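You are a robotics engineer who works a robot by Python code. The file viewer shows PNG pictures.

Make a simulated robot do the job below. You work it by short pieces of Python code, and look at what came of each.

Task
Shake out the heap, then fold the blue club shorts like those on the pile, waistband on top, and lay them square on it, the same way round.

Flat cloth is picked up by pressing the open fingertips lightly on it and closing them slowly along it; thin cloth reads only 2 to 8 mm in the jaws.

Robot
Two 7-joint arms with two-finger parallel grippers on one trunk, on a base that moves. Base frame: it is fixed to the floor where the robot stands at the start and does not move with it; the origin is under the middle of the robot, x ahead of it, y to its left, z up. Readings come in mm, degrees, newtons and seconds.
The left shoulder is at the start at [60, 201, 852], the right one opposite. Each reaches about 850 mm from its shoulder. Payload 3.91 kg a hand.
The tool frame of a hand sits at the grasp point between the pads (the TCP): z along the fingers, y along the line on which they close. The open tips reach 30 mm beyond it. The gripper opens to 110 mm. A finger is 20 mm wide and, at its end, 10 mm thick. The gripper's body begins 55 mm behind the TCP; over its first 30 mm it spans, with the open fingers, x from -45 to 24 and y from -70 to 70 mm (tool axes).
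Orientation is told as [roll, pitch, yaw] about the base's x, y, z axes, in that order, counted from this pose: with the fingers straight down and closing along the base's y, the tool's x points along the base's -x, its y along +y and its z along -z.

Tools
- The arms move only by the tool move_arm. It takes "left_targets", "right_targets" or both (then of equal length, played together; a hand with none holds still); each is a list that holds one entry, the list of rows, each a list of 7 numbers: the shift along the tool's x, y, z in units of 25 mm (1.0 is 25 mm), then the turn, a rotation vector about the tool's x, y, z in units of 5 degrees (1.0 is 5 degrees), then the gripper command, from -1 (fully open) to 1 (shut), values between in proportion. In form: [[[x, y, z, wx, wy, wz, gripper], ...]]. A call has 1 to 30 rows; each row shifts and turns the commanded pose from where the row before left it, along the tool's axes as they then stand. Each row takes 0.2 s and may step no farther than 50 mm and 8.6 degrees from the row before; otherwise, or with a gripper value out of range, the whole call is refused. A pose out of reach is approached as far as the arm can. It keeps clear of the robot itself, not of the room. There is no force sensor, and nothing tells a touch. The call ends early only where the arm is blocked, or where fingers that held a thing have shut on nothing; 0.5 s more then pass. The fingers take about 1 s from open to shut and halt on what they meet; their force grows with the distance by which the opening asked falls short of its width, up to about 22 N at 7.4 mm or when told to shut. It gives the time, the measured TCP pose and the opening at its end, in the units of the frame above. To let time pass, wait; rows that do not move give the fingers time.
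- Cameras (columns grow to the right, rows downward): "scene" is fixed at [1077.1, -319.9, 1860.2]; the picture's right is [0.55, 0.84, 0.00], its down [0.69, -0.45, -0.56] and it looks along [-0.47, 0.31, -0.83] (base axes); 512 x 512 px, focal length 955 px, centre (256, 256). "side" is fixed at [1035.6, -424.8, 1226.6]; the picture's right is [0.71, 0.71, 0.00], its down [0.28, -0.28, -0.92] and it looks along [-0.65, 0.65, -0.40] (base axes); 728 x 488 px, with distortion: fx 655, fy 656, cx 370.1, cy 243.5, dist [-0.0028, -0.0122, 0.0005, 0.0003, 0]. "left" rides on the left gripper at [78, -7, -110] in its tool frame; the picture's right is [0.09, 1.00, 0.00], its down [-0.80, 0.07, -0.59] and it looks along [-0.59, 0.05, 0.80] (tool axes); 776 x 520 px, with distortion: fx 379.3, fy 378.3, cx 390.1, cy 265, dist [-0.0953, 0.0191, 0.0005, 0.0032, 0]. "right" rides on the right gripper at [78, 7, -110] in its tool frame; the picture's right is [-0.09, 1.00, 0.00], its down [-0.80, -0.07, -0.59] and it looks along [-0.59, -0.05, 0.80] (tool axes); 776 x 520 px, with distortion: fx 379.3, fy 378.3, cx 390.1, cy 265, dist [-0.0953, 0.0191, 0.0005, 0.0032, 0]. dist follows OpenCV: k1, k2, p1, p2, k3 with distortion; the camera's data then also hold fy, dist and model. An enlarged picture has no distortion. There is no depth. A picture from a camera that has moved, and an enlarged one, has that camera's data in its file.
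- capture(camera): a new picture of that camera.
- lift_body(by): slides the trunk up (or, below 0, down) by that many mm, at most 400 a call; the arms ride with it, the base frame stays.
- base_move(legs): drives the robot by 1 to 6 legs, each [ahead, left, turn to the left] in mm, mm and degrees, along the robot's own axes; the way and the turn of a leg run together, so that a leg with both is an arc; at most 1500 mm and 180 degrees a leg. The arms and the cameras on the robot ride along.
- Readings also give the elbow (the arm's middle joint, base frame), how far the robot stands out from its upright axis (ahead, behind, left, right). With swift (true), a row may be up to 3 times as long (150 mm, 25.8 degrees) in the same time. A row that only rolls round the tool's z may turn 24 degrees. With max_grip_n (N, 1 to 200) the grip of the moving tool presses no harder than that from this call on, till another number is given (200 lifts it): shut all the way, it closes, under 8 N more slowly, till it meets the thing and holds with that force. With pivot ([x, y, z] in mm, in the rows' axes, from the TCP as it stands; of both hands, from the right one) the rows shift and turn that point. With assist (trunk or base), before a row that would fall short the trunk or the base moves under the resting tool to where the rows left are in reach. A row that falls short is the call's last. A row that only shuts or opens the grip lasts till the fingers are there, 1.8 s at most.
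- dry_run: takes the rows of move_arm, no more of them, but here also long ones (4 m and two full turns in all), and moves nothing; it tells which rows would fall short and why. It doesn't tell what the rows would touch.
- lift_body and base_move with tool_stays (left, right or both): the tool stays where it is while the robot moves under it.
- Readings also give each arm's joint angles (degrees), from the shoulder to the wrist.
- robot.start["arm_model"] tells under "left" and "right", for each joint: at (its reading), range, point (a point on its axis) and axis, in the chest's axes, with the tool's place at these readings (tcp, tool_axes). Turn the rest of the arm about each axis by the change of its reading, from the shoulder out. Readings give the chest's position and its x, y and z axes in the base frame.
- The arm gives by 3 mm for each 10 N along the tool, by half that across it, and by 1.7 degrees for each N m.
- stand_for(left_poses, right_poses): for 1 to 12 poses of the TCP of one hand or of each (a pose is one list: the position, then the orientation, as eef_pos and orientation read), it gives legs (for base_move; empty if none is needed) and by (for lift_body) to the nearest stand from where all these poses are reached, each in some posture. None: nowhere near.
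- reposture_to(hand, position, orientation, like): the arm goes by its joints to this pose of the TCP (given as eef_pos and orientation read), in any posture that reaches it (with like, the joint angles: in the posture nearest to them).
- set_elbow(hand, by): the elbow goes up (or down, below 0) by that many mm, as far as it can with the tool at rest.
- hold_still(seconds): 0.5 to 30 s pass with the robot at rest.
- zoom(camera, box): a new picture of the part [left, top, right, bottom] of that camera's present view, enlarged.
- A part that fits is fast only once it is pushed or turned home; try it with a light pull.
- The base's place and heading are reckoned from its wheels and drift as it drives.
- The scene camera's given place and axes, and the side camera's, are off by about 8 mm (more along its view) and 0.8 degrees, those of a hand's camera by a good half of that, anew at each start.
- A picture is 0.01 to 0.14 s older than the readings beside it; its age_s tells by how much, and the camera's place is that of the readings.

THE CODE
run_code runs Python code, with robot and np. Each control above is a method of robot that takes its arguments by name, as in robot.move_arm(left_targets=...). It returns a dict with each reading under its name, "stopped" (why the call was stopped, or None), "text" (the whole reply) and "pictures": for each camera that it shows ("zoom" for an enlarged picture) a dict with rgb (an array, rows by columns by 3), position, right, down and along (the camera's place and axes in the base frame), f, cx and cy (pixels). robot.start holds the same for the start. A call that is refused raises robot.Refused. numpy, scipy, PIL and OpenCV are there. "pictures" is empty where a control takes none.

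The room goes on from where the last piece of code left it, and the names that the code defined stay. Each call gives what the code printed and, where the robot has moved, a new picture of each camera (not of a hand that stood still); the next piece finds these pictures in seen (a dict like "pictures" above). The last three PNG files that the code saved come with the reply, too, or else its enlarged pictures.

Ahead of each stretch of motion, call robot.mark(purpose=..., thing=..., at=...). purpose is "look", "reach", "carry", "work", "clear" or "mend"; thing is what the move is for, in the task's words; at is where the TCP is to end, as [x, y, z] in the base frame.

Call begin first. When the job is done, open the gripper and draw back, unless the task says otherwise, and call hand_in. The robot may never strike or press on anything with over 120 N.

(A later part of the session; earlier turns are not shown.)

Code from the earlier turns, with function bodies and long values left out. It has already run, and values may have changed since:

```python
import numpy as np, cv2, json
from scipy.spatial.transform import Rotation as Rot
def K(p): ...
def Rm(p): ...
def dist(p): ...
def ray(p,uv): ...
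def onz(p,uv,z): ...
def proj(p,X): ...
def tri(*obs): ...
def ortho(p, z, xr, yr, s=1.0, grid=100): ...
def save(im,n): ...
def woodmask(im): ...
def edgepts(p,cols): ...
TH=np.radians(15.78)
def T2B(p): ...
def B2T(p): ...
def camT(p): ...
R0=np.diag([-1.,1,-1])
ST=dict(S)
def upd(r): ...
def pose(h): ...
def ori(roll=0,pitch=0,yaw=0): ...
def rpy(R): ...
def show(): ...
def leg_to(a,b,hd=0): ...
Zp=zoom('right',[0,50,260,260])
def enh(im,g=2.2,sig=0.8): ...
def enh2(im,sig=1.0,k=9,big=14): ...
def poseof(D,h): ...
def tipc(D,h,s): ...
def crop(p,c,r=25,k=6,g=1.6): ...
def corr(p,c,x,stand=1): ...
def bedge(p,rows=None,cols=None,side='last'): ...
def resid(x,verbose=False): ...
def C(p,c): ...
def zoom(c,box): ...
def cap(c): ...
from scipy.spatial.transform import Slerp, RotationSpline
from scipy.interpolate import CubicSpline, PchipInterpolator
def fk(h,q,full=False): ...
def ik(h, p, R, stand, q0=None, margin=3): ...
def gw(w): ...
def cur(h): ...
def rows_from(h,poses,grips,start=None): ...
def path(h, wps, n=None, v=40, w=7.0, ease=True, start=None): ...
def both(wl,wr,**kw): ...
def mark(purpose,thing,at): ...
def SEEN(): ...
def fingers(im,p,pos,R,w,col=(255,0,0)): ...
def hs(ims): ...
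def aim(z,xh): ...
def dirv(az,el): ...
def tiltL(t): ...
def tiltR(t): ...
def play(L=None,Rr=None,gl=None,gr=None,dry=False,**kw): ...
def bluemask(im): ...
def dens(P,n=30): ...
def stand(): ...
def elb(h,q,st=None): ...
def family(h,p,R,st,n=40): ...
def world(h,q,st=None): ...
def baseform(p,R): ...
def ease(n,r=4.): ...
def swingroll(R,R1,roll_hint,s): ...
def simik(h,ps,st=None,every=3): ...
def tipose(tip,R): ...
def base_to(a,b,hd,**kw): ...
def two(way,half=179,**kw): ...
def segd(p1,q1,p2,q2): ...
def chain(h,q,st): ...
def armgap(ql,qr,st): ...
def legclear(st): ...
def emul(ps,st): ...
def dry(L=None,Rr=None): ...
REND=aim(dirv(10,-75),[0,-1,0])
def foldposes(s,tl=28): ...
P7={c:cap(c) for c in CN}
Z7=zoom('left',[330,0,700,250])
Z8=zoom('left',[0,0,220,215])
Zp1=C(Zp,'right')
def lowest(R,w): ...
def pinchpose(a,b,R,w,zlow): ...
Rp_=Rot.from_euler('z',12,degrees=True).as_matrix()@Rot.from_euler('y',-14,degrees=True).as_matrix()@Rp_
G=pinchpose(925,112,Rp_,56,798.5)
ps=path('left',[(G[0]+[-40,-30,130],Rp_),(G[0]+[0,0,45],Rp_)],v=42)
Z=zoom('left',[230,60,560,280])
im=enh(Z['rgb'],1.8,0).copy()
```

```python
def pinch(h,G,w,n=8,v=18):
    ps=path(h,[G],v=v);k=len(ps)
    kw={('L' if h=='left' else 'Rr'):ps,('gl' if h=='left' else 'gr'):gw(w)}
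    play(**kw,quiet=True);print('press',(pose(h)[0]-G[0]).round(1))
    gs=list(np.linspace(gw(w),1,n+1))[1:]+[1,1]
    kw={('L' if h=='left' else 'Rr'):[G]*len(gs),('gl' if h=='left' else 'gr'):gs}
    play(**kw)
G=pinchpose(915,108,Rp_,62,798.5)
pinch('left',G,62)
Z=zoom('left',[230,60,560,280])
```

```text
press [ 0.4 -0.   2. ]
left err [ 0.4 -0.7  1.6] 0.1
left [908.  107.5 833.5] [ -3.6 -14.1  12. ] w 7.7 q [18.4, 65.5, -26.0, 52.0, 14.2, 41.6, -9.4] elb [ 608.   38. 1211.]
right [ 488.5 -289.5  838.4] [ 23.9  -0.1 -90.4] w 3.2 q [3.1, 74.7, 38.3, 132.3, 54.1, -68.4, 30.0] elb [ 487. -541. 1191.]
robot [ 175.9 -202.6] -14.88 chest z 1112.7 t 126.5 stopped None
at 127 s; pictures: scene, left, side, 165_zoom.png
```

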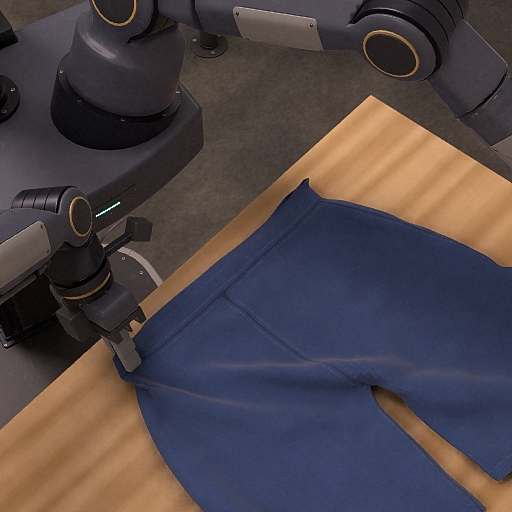

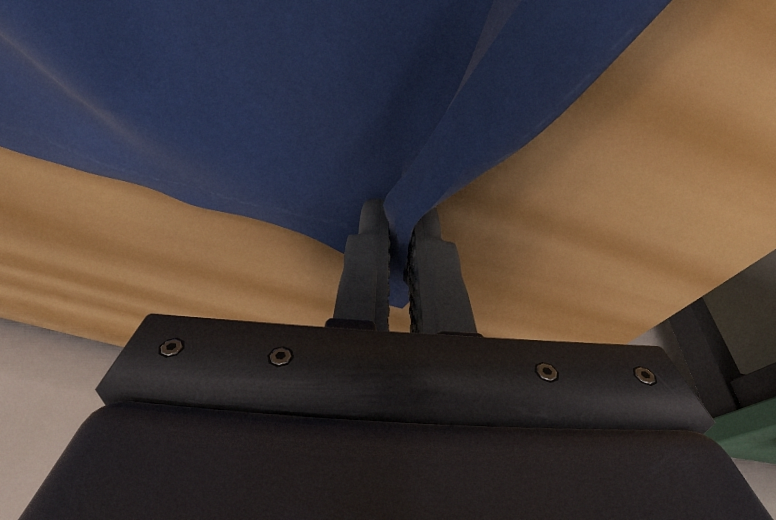

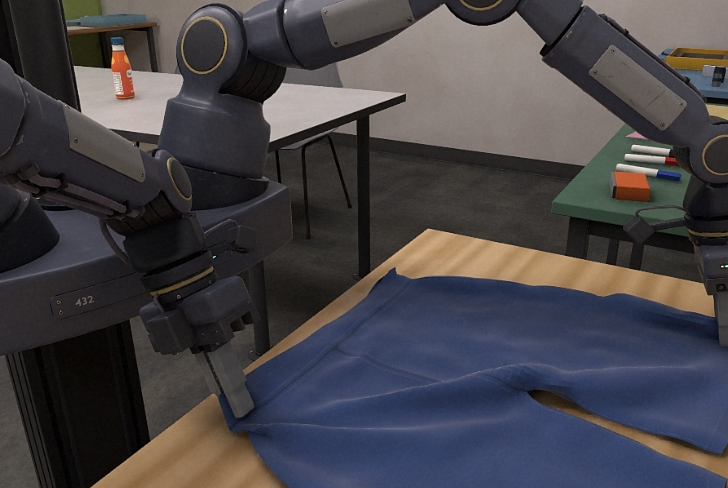

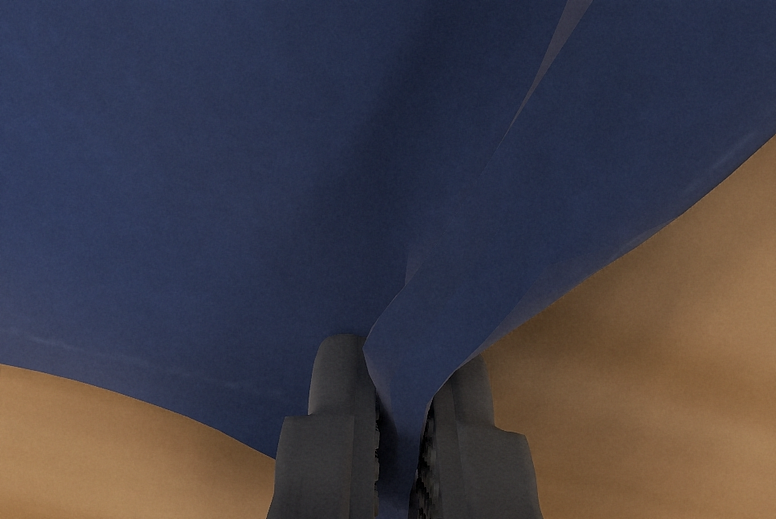

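```python
mark('work','left leg of the blue club shorts: draw it flat',G[0]+[-3,18,8])
Rf=Rot.from_euler('z',6,degrees=True).as_matrix()@Rot.from_euler('y',-14,degrees=True).as_matrix()@ori(-20,0,0)
ps=path('left',[tipose([914,112,865],Rp_),tipose([913,126,840],Rf),tipose([912,126,810],Rf)],v=20)
play(L=ps)
P8=dict(scene=cap('scene'),side=cap('side'),left=cap('left'))
save(hs([enh(ortho(P8[c],804,(600,1020),(-250,240),1.3),1.7,0) for c in('scene','left')]),'a')
```

```text
left err [ 0.5 -0.6 -0.4] 0.3
left [904.7 134.9 837. ] [-19.7 -13.9   5.9] w 3.4 q [33.3, 66.1, -11.2, 42.4, 21.3, 54.1, -30.9] elb [ 593.  111. 1183.]
right [ 488.7 -289.2  838.4] [ 23.9  -0.1 -90.4] w 3.2 q [3.2, 74.6, 38.3, 132.4, 54.0, -68.4, 30.0] elb [ 487. -541. 1191.]
robot [ 175.9 -202.6] -14.88 chest z 1112.6 t 128.8 stopped None
at 129 s; pictures: scene, left, side, a.png
```

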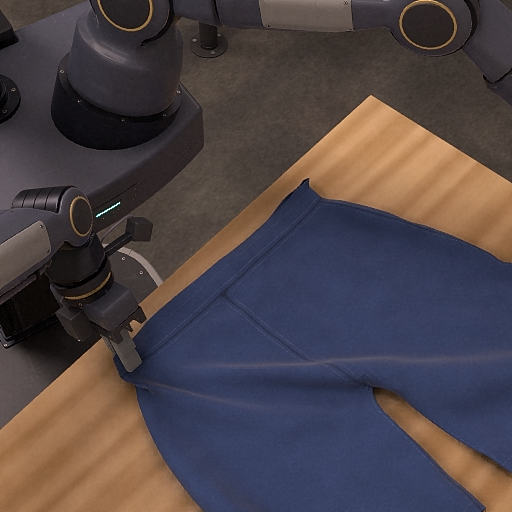

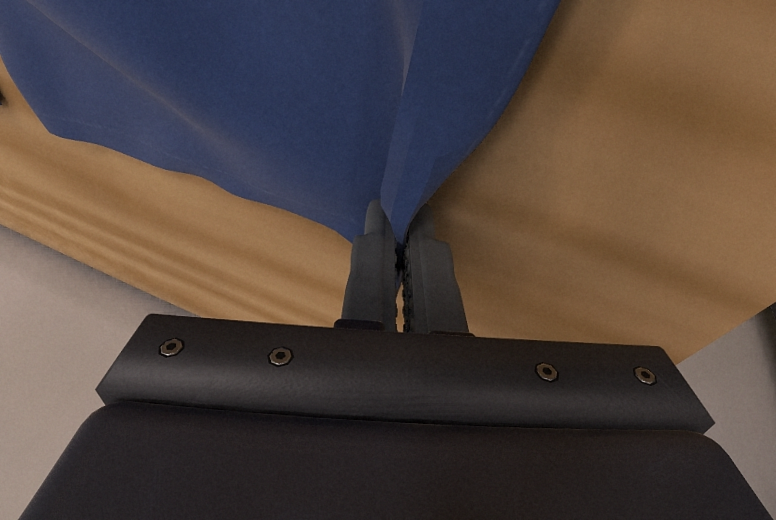

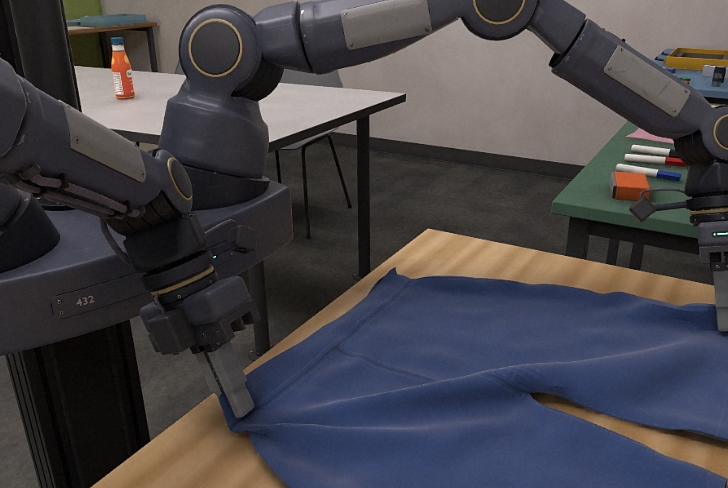

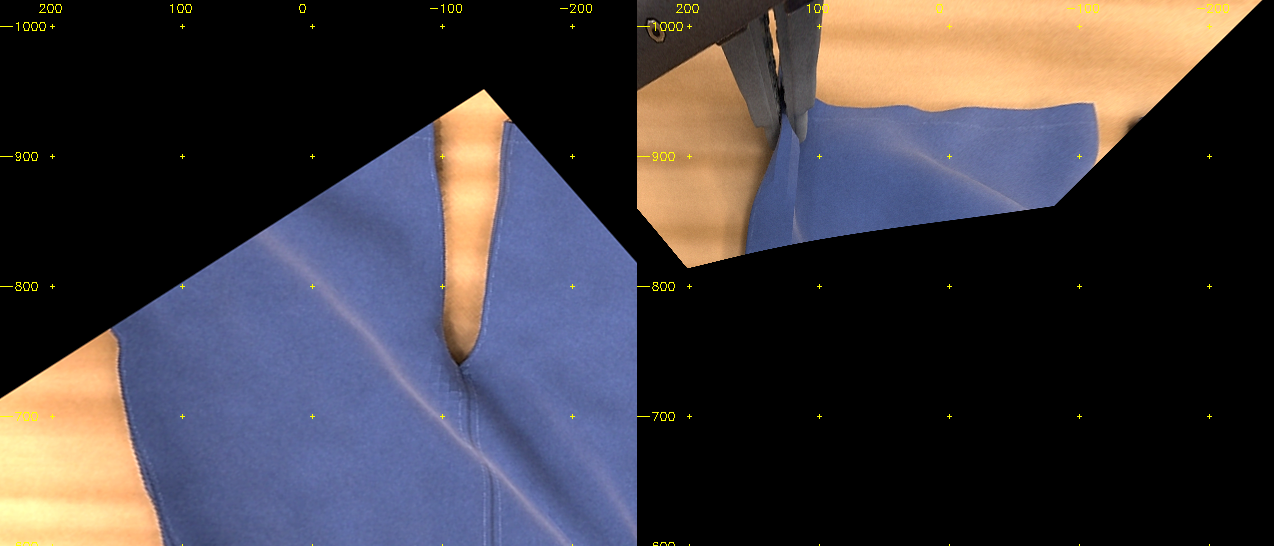

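```python
p1,R1=cur('left')
op=[(p1-R1[:,2]*d,R1) for d in(1,3,6,14)]
Rg=Rot.from_euler('z',-8,degrees=True).as_matrix()@Rot.from_euler('y',-27,degrees=True).as_matrix()@ori(3.5,0,0)
mark('reach','hem corner of the right leg of the blue club shorts',[891,-375,828])
ps=path('left',[(p1+[-10,10,90],ori(-10,-14,0)),([850,-80,1050],ori(5,-10,0))],v=40,start=op[-1])
play(L=op+ps,gl=[gw(14),gw(26),gw(34),gw(38)]+list(np.linspace(gw(38),gw(60),len(ps))))
P8=dict(scene=cap('scene'),side=cap('side'),left=cap('left'));Zs=zoom('side',[500,270,728,470])
save(hs([enh(ortho(P8[c],804,(600,1020),(-250,240),1.3),1.7,0) for c in('scene','left')]),'a');save(enh(Zs['rgb'],1.7,0),'b')
```

```text
left err [-0.1 -0.6 -1. ] 0.2
left [ 849.9  -80.6 1049. ] [  5.2 -10.1  -0.1] w 60.9 q [-16.7, 46.1, -33.9, 66.1, -3.0, 60.8, 9.4] elb [ 519.  -68. 1357.]
right [ 488.5 -289.7  838.3] [ 24.    0.  -90.4] w 3.2 q [3.2, 74.7, 38.3, 132.3, 54.0, -68.4, 30.0] elb [ 488. -540. 1191.]
robot [ 175.9 -202.7] -14.88 chest z 1112.9 t 133.3 stopped None
at 133 s; pictures: scene, left, side, a.png, b.png
```

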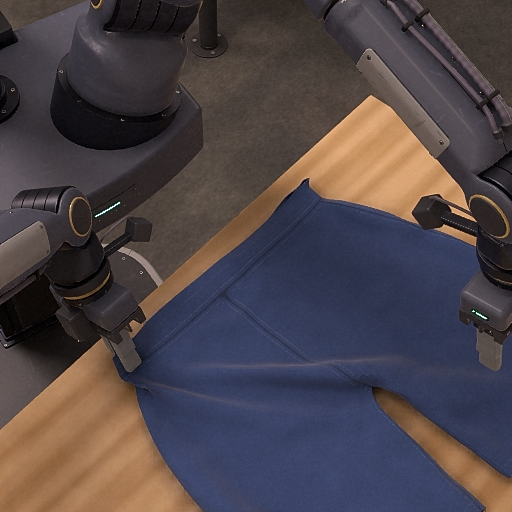

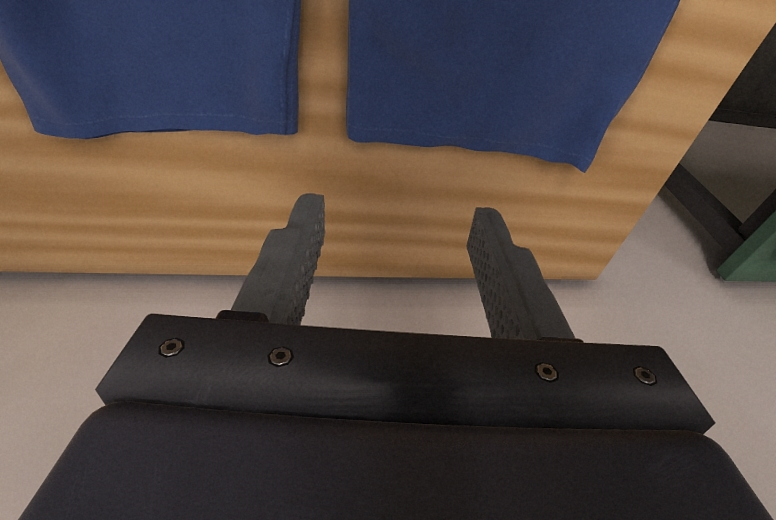

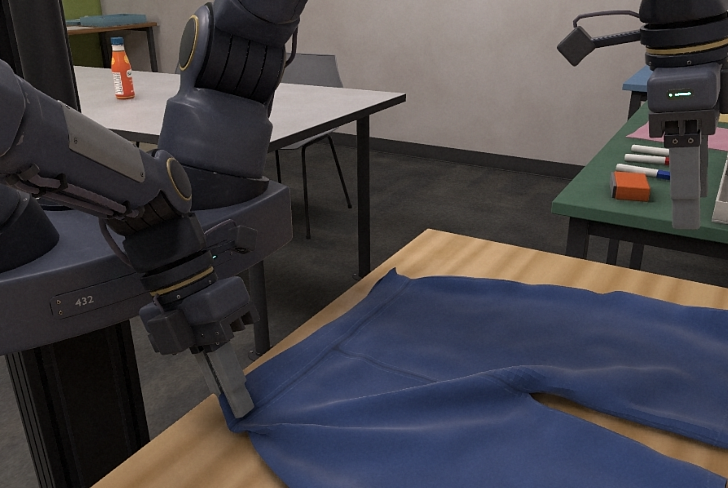

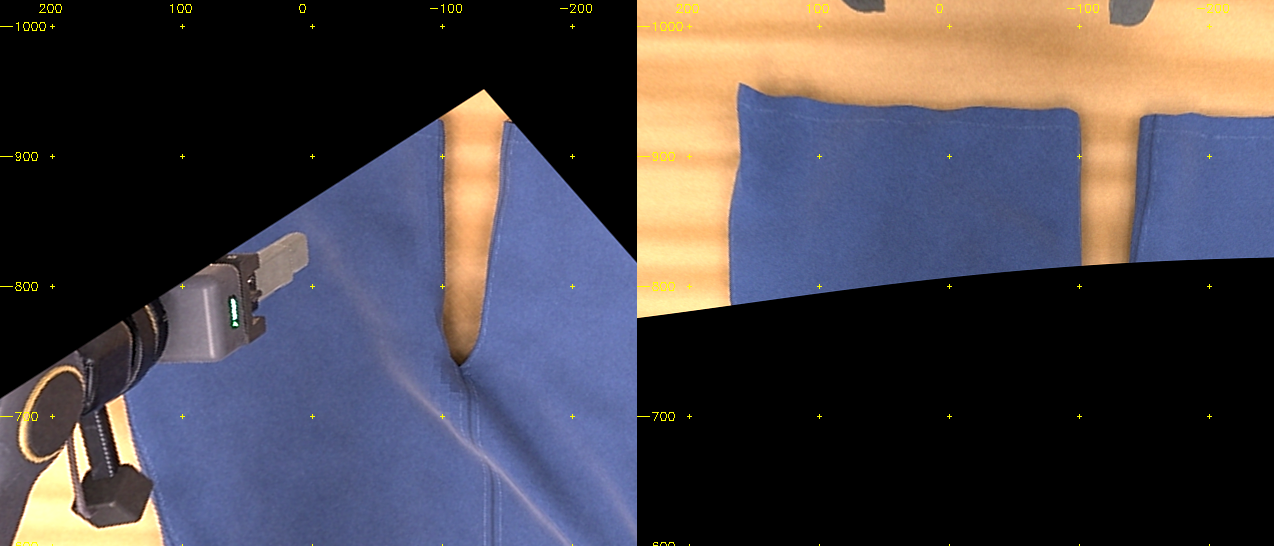

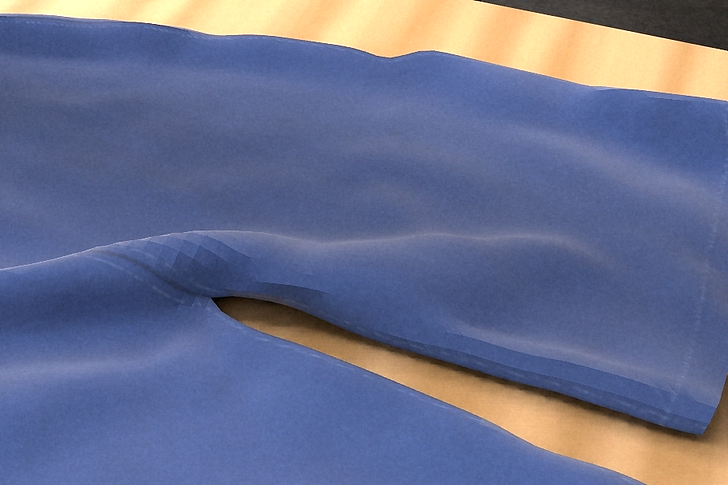

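```python
print(tri((P8['left'],(36,131)),(P7['left'],(346,220))),tri((P8['left'],(585,172)),(P8['side'],(727,308))))
G=pinchpose(905,-368,Rg,62,798.5)
ps=path('left',[(G[0]+[-15,40,110],Rg),(G[0]+[0,0,45],Rg)],v=42)
print(dry(ps+[G]));play(L=ps,gl=gw(62))
Z=zoom('left',[230,60,560,280]);im=enh(Z['rgb'],1.8,0).copy();fingers(im,Z,*G,62);save(im,'a')
```

```text
(array([ 929.7, -391.7,  809.8]), [0.9, 0.9]) (array([913.5, 114.9, 852.9]), [12.0, 12.0])
every row is in reach
left err [ 0.2 -0.7 -2.2] 0.2
left [ 891.5 -368.6  874. ] [  3.6 -27.   -7.9] w 60.9 q [-26.8, 86.3, -33.8, 37.9, -2.2, 43.1, 33.2] elb [ 546. -230. 1185.]
right [ 488.5 -290.2  838.3] [ 24.    0.  -90.3] w 3.2 q [3.1, 74.7, 38.3, 132.4, 54.0, -68.4, 30.1] elb [ 488. -540. 1191.]
robot [ 175.9 -202.6] -14.88 chest z 1112.5 t 135.7 stopped None
at 136 s; pictures: scene, left, side, a.png
```

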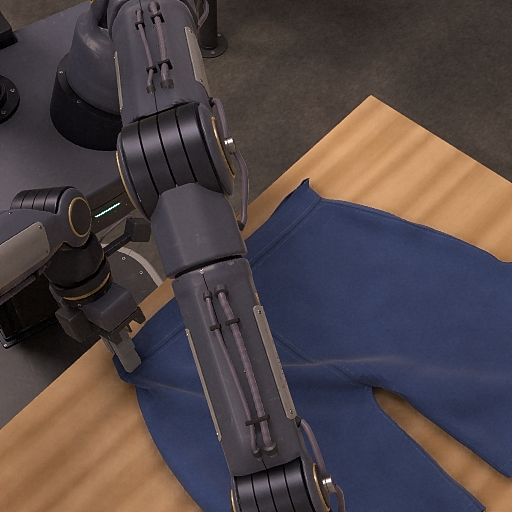

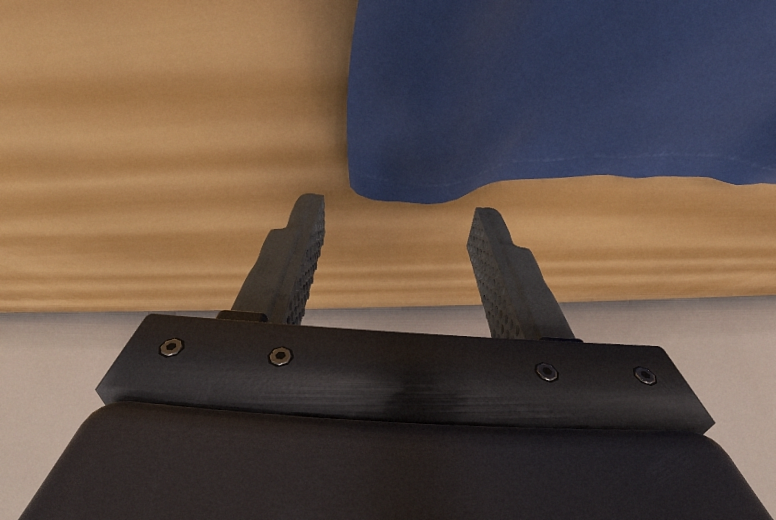

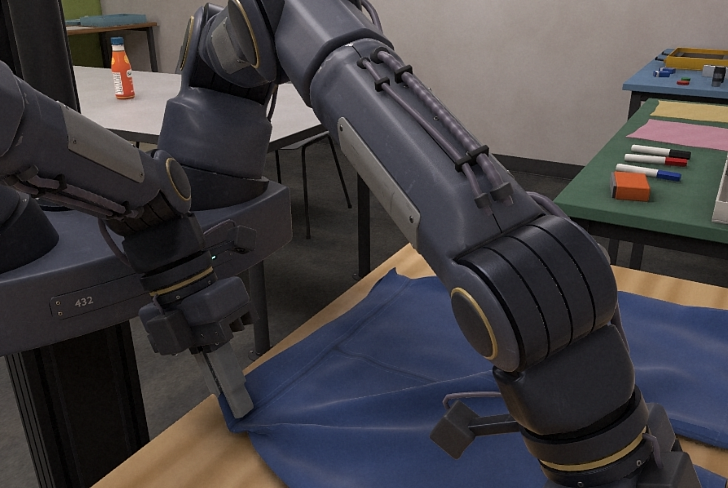

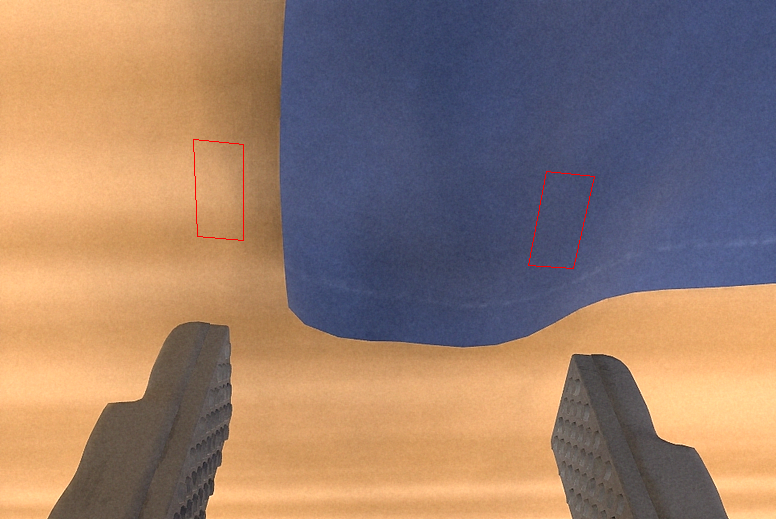

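```python
G=pinchpose(903,-369,Rg,61,800)
pinch('left',G,61)
Z=zoom('left',[230,60,560,330])
```

```text
press [-0.6 -0.6  0.6]
left err [-0.3 -1.1  2.8] 0.1
left [ 889.  -370.   835.4] [  3.6 -27.1  -8.1] w 9.7 q [-25.2, 90.8, -33.9, 35.4, -2.5, 40.9, 34.4] elb [ 550. -232. 1158.]
right [ 488.3 -290.2  838.2] [ 24.    0.  -90.4] w 3.2 q [3.2, 74.7, 38.3, 132.3, 54.0, -68.3, 29.9] elb [ 487. -541. 1191.]
robot [ 175.9 -202.6] -14.88 chest z 1112.6 t 141.2 stopped None
at 141 s; pictures: scene, left, side, 184_zoom.png
```

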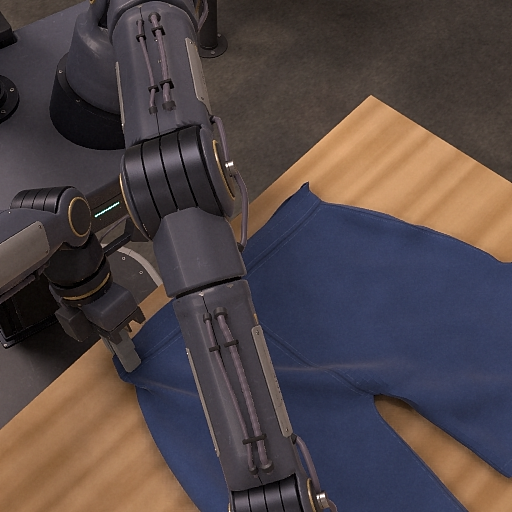

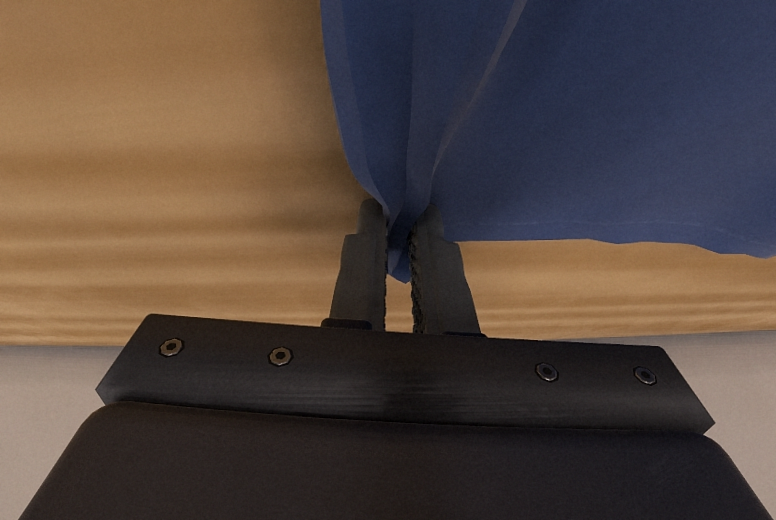

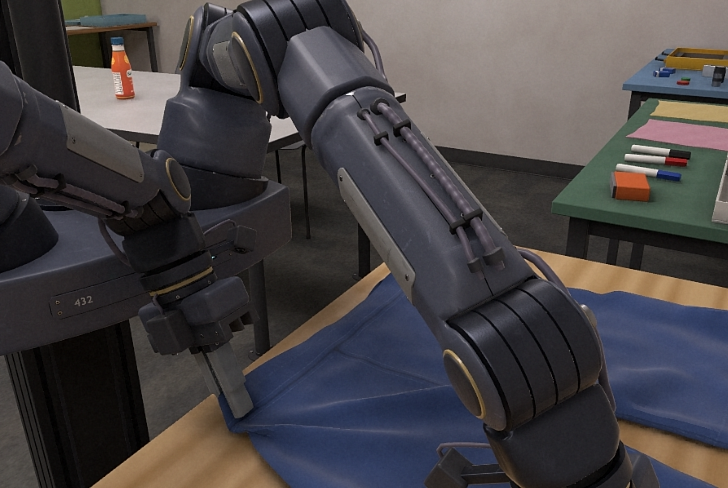

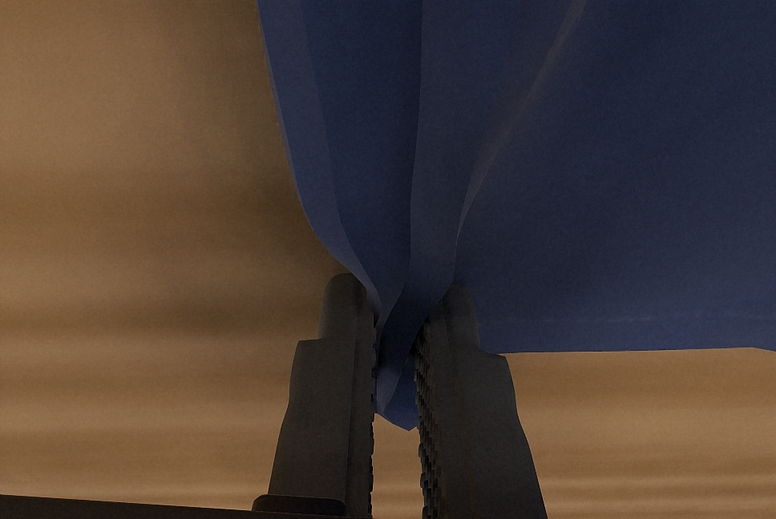

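```python
def tipof(h): p,R=cur(h);return p+R[:,2]*30
print(tipof('left'),tipof('right'))
RR0=cur('right')[1];RL0=cur('left')[1]
RLm=Rot.from_euler('y',-28,degrees=True).as_matrix()@ori(0,0,0)
n=14;u=ease(n,3.)
fl=PchipInterpolator([0,.35,.7,1],np.array([tipof('left'),[903,-348,875],[902,-300,950],[901,-235,1000]]))
fr=PchipInterpolator([0,.35,.7,1],np.array([tipof('right'),[501,-277,858],[502,-252,908],[503,-216,940]]))
sl=Slerp([0,1],Rot.from_matrix([RL0,RLm]))
Lp=[tipose(fl(s),sl(s).as_matrix()) for s in u];Rp=[tipose(fr(s),swingroll(RR0,REND,-180,s*.45)) for s in u]
t=dry(Lp,Rp);print(t)
mark('work','blue club shorts: fold the right half over the left',[500,57,845])
if 'every row' in t:
    play(Lp,Rp)
    x,y,_=ST['robot x, y, heading'];c=B2T([x,y,0]);base_to(c[0],c[1]+200,ST['robot x, y, heading'][2]-np.degrees(TH))
```

```text
[ 903.         -369.          805.95311316] [ 500.47934589 -290.3028391   810.79363627]
every row is in reach
left err [-0.2  0.  -0.8] 0.5
right err [ 0.1  0.8 -0.3] 0.1
left [ 886.7 -235.  1025.7] [  0.4 -28.1  -0.5] w 4.8 q [-28.2, 57.0, -34.8, 64.5, -3.7, 40.4, 25.7] elb [ 515. -146. 1332.]
right [ 492.9 -215.8  967.9] [  4.3 -19.3  -9.8] w 3.4 q [-13.5, 54.1, 50.1, 123.8, 94.9, -61.6, -65.6] elb [ 440. -487. 1321.]
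robot [ 175.9 -202.7] -14.88 chest z 1112.7 t 144.5 stopped None
left [ 889.4  -35.7 1025.1] [  0.2 -28.    0. ] w 4.8 q [-28.2, 57.2, -34.9, 64.3, -3.6, 40.6, 26.1] elb [ 518.   53. 1331.]
right [495.  -15.5 968.1] [  4.4 -19.3  -9.9] w 3.4 q [-13.5, 54.1, 50.1, 123.8, 94.9, -61.6, -65.5] elb [ 442. -286. 1321.]
robot [179.3  -1. ] -15.08 chest z 1112.7 t 147.0 stopped None
at 147 s; pictures: scene, right, left, side
```

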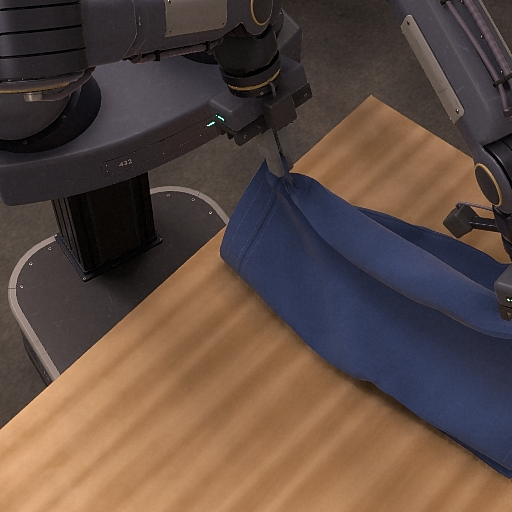

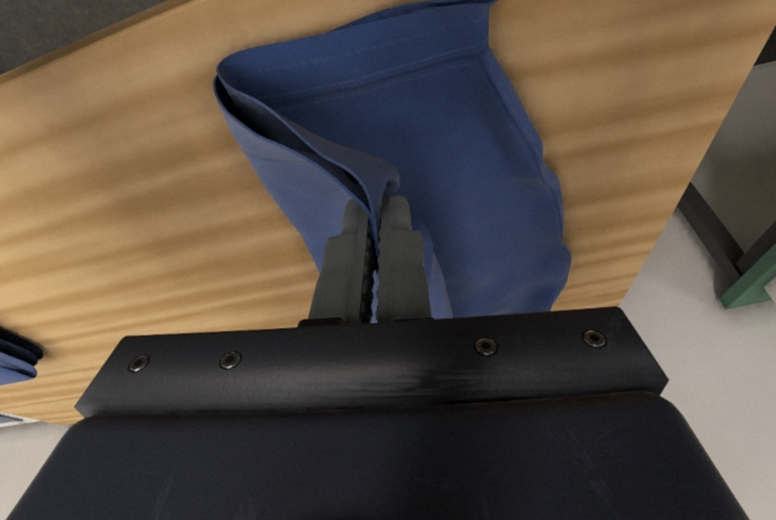

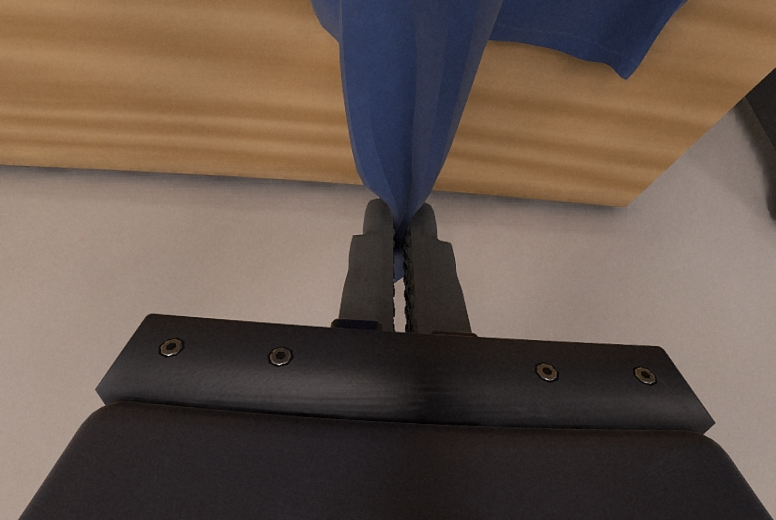

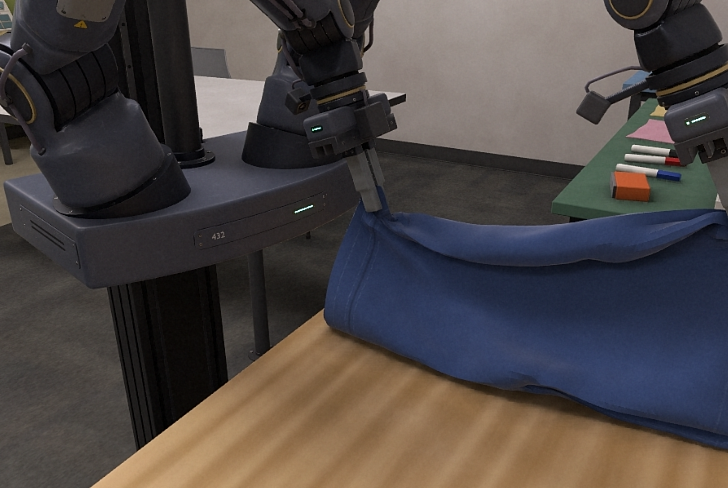

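```python
P9=SEEN()
save(hs([enh(ortho(P9[c],805,(420,1020),(-250,240),1.2),1.7,0) for c in('scene','right','left')]),'a')
print(tri((P9['left'],(627,79)),(P8['left'],(585,172))))
print([onz(P9['right'],uv,806).round() for uv in[(490,45),(490,5),(400,5),(220,65)]])
```

```text
(array([929.4, 127.7, 847.9]), [0.4, 0.4])
[array([517.,  66., 806.]), array([492.,  67., 806.]), array([478.,  15., 806.]), array([ 479., -100.,  806.])]
at 147 s; pictures: a.png
```

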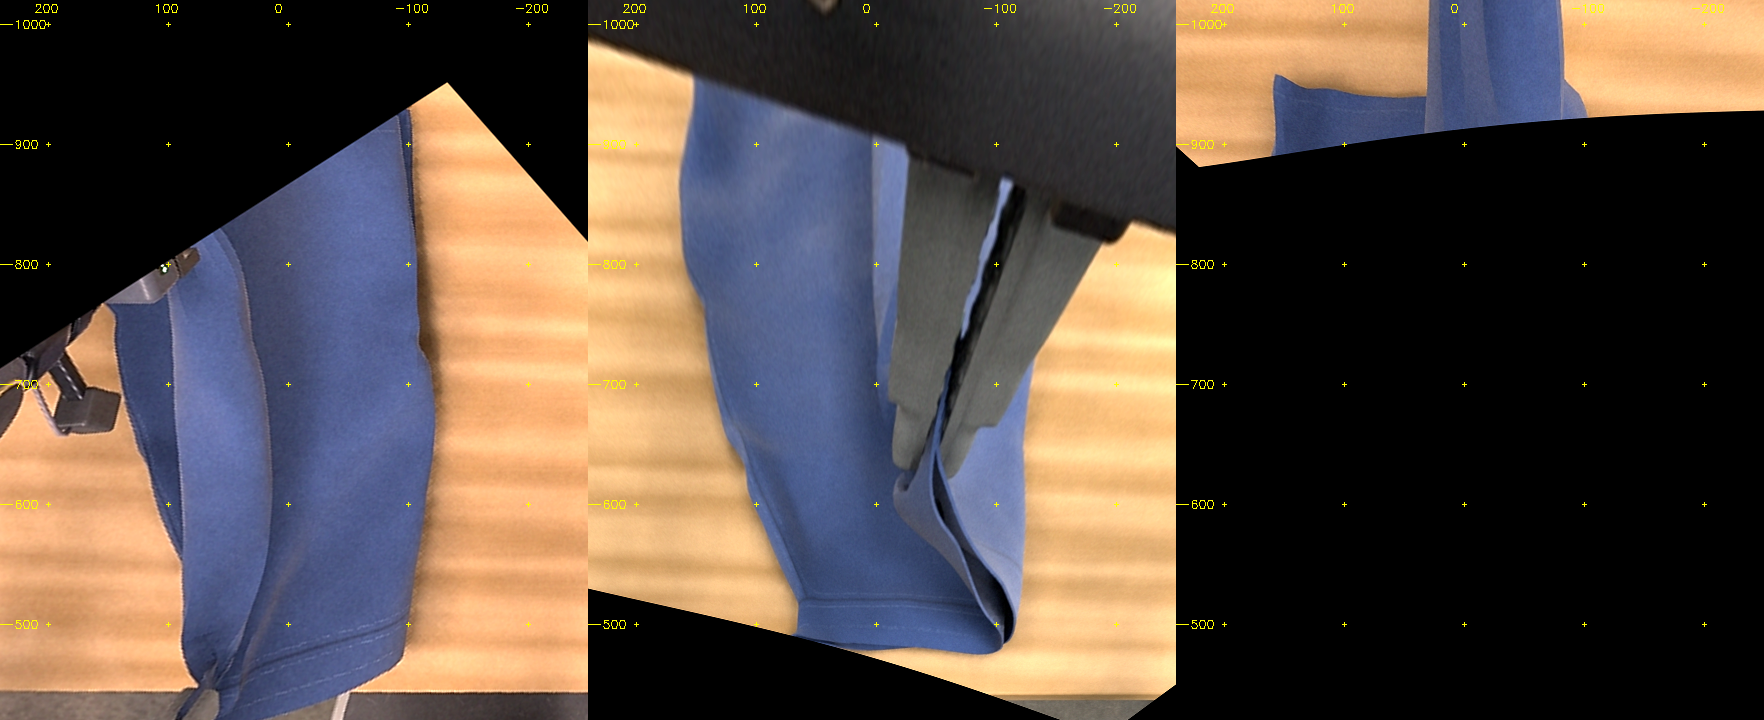

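```python
RR1=cur('right')[1];RL1=cur('left')[1]
REND2=aim(dirv(0,-68),[0,-1,0])
RLe=Rot.from_euler('x',-35,degrees=True).as_matrix()@Rot.from_euler('y',-30,degrees=True).as_matrix()@R0
n=16;u=ease(n,3.)
fl=PchipInterpolator([0,.35,.7,1],np.array([tipof('left'),[902,30,945],[902,80,885],[902,108,835]]))
fr=PchipInterpolator([0,.35,.7,1],np.array([tipof('right'),[509,20,905],[511,42,860],[512,50,820]]))
sl=Slerp([0,1],Rot.from_matrix([RL1,RLe]))
Lp=[tipose(fl(s),sl(s).as_matrix()) for s in u];Rp=[tipose(fr(s),swingroll(RR1,REND2,-100,s)) for s in u]
t=dry(Lp,Rp);print(t)
rr=np.array(rows_from('right',Rp,[0]*n));print(np.linalg.norm(rr[:,3:6],axis=1).max()*5)
if 'every row' in t: play(Lp,Rp)
```

```text
every row is in reach
7.0981623985127476
left err [ 0.5  0.6 -0.4] 0.2
right err [-0.1  0.3 -0. ] 0.3
left [887.5 123.5 855.9] [-38.9 -24.3  18.2] w 4.4 q [38.1, 60.5, 24.9, 78.4, 7.2, 12.3, -20.4] elb [ 576.  339. 1207.]
right [500.7  50.3 847.8] [-22.2   0.   89.7] w 3.2 q [-28.9, 75.2, 33.4, 113.6, 76.0, -57.9, -145.8] elb [ 495. -169. 1248.]
robot [179.2  -1.2] -15.08 chest z 1112.3 t 151.1 stopped None
at 151 s; pictures: scene, right, left, side
```

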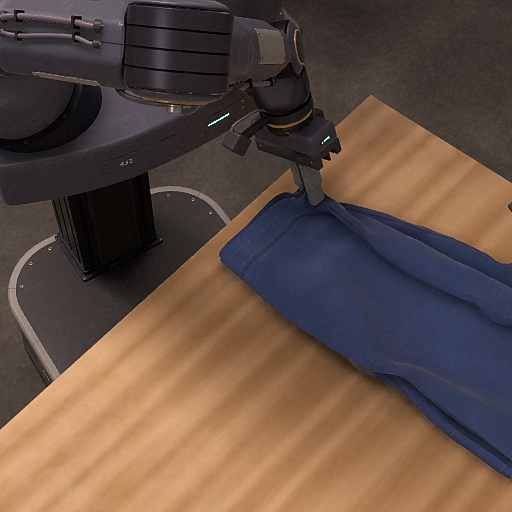

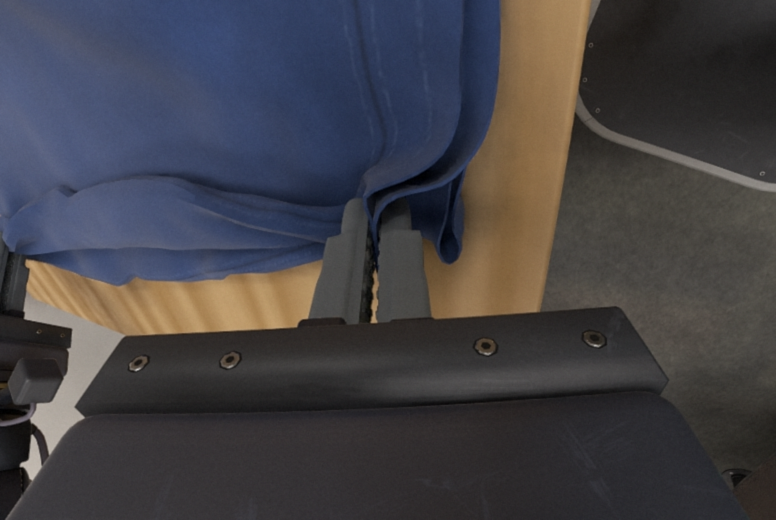

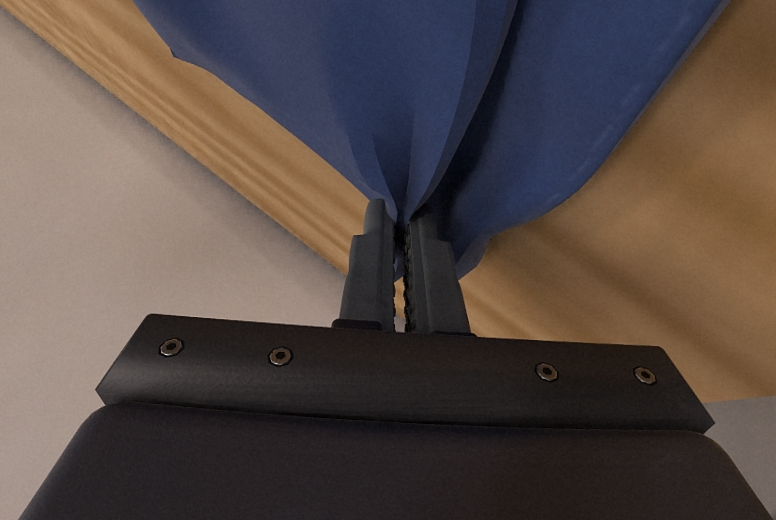

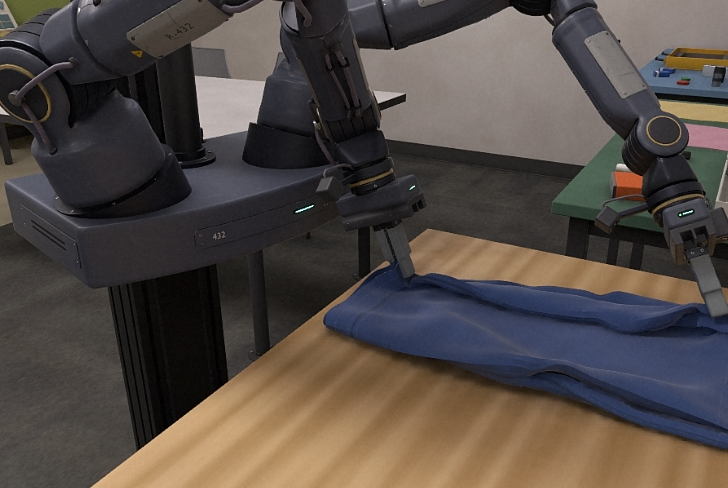

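```python
P9=SEEN();Zc=zoom('scene',[200,150,512,500]);Zs=zoom('side',[310,230,728,470])
save(hs([enh(ortho(p,812,(420,1020),(-200,240),1.4),1.7,0) for p in(Zc,P9['right'],P9['left'])]),'a');save(enh(Zs['rgb'],1.7,0),'b')
```

```text
at 151 s; pictures: a.png, b.png
```

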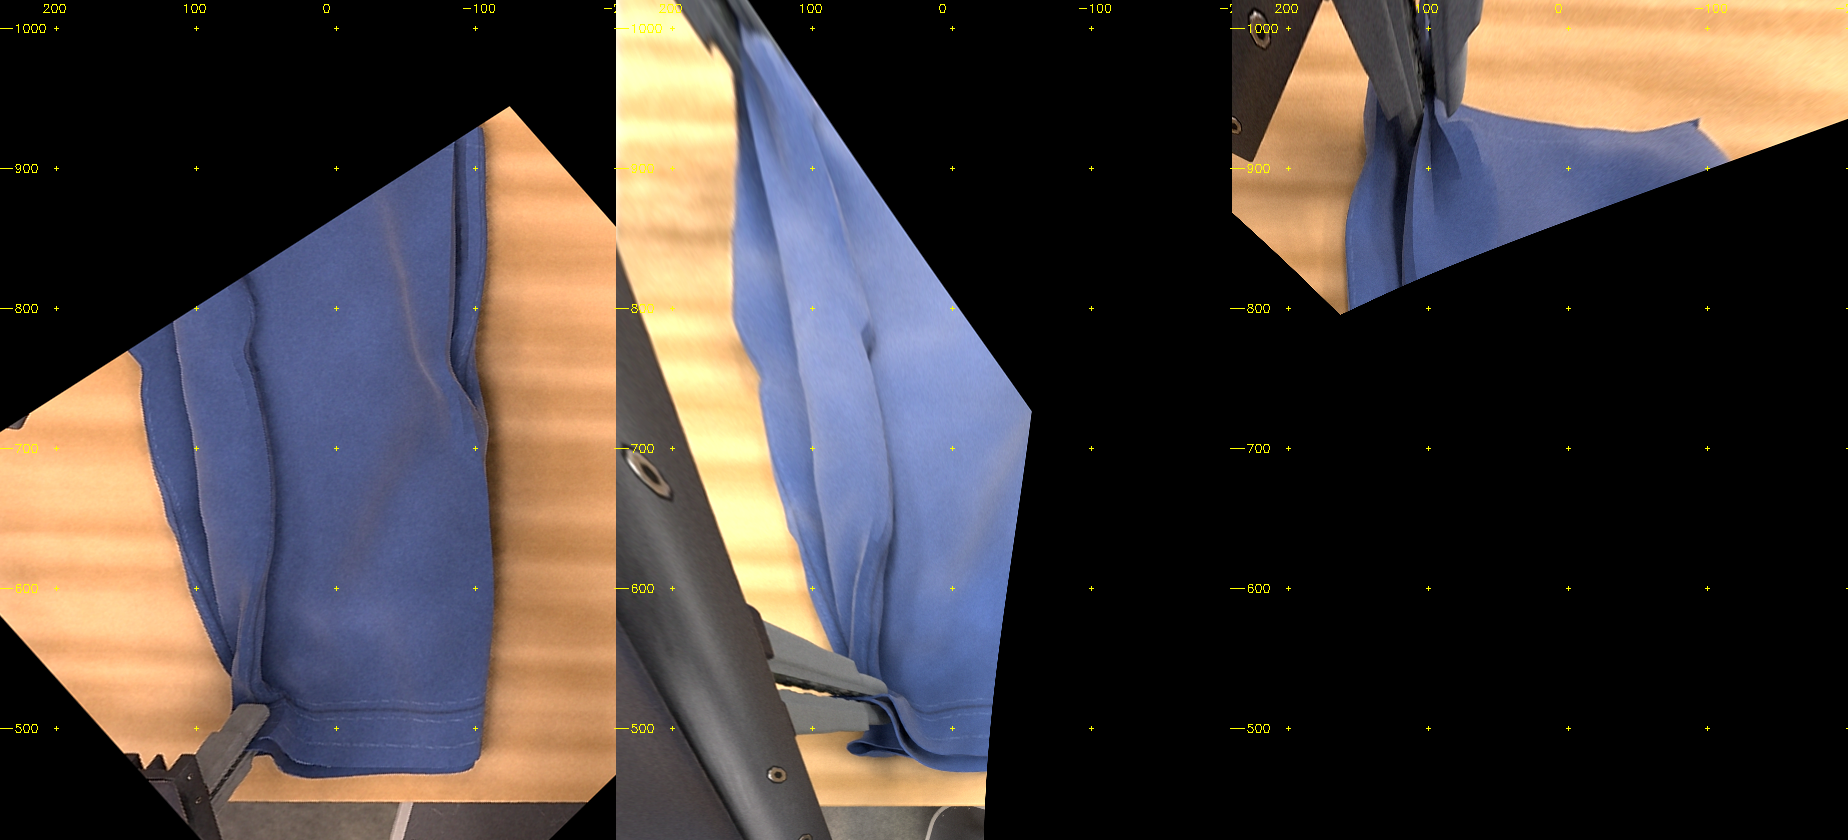

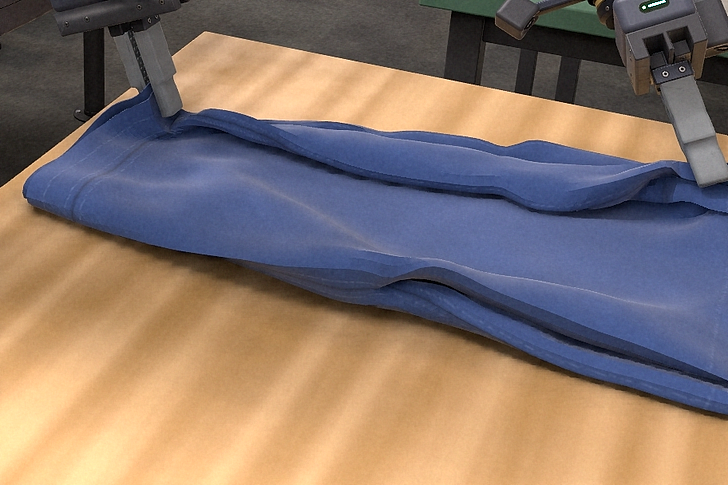

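```python
mark('clear','blue club shorts',[520,-60,1020])
pl,Rl=cur('left');pr,Rr_=cur('right')
opL=[(pl+[0,2,-5],Rl),(pl+[0,4,-6],Rl),(pl+[0,8,-3],Rl),(pl+[0,20,4],Rl),(pl+[0,34,18],Rl)]
opR=[(pr+[0,1,-2],Rr_),(pr+[-1,1,0],Rr_),(pr+[-4,1,2],Rr_),(pr+[-14,1,6],Rr_),(pr+[-26,1,18],Rr_)]
g=[1,gw(16),gw(28),gw(34),gw(34)]
wl=[(pl+[-20,55,90],Rl),([760,150,1080],ori(0,-10,-10))];wr=[(pr+[-30,-10,90],Rr_),([560,-90,1080],ori(0,-5,20))]
n=14;Lp=path('left',wl,n=n,start=opL[-1]);Rp=path('right',wr,n=n,start=opR[-1])
t=dry(opL+Lp,opR+Rp);print(t)
for h,ps in(('left',opL+Lp),('right',opR+Rp)):
    rr=np.array(rows_from(h,ps,[0]*len(ps)));print(np.linalg.norm(rr[:,3:6],axis=1).max()*5,np.linalg.norm(rr[:,:3],axis=1).max()*25)
if 'every row' in t: play(opL+Lp,opR+Rp,gl=g,gr=g+list(np.linspace(gw(34),gw(80),n)))
```

```text
right hand would fall short: row 5, 6 (row 5: the arm would meet the robot's body; short by 14.0 mm and 0.0 degrees; another posture of the arm reaches the last pose; with assist the robot looks for a place from which the rows are in reach)
4.697806254678697 27.56791485248244
7.078976441338068 32.52382204669208
at 151 s; pictures: scene, side
```

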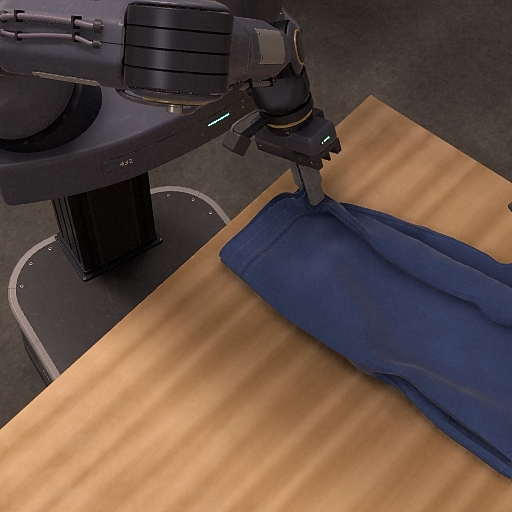

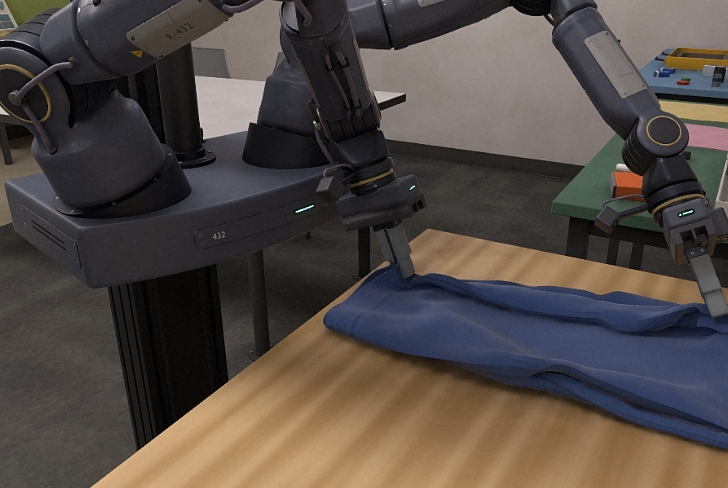

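```python
Rv=aim(dirv(0,-80),[0,-1,0])
def mix(A,B,s): return Slerp([0,1],Rot.from_matrix([A,B]))(s).as_matrix()
tp=tipof('right')
opR=[tipose(tp+d,mix(Rr_,Rv,s)) for d,s in(([0,1,-2],0),([-1,1,0],.1),([-4,1,2],.3),([-14,1,6],.65),([-24,1,18],1))]
wl=[(pl+[-20,55,90],Rl),([780,150,1050],ori(0,-10,-10))];wr=[tipose(tp+[-20,-10,90],Rv),([690,-140,1130],ori(0,0,90))]
n=14;Lp=path('left',wl,n=n,start=opL[-1]);Rp=path('right',wr,n=n,start=opR[-1])
t=dry(opL+Lp,opR+Rp);print(t)
if 'every row' in t: play(opL+Lp,opR+Rp,gl=g,gr=g+list(np.linspace(gw(34),gw(90),n)))
```

```text
right hand would fall short: row 11, 12, 13, 14, 15, 16, 17, 18, 19 (row 11: joint 7 at its end (1 is at the shoulder); short by 27.0 mm and 1.0 degrees; another posture of the arm reaches the last pose; with assist the robot looks for a place from which the rows are in reach)
at 151 s; pictures: scene, side
```

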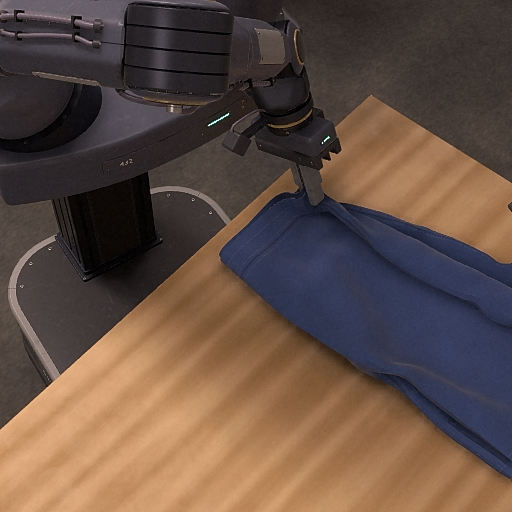

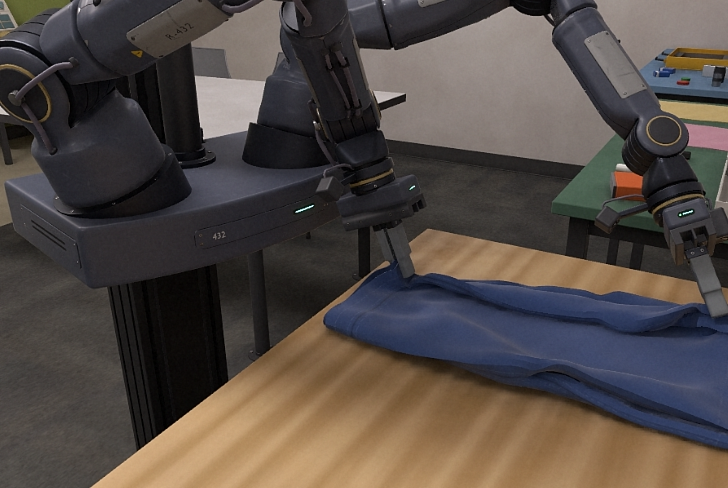

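```python
wr=[tipose(tp+[-20,-10,90],Rv),([580,-120,1130],ori(0,-8,-10))]
n=18;Lp=path('left',wl,n=n,start=opL[-1]);Rp=path('right',wr,n=n,start=opR[-1])
rr=np.array(rows_from('right',opR+Rp,[0]*(n+5)));print(np.linalg.norm(rr[:,3:6],axis=1).max()*5)
t=dry(opL+Lp,opR+Rp);print(t)
if 'every row' in t: play(opL+Lp,opR+Rp,gl=g,gr=g+list(np.linspace(gw(34),gw(90),n)))
```

```text
7.042126645724239
every row is in reach
left err [-0.3  0.7 -0.3] 0.2
right err [-0.2  0.3  0.4] 0.2
left [ 779.7  150.7 1049.7] [  0.  -10.   -9.8] w 34.3 q [4.4, 28.2, -1.4, 87.2, -23.5, 54.2, 10.2] elb [ 476.  248. 1389.]
right [ 579.8 -119.7 1130.4] [  0.   -8.2 -10.1] w 90.1 q [-3.9, 32.3, 47.3, 96.3, 136.3, -76.1, -121.5] elb [ 338. -340. 1385.]
robot [179.2  -1.2] -15.08 chest z 1112.7 t 156.2 stopped None
at 156 s; pictures: scene, right, left, side
```

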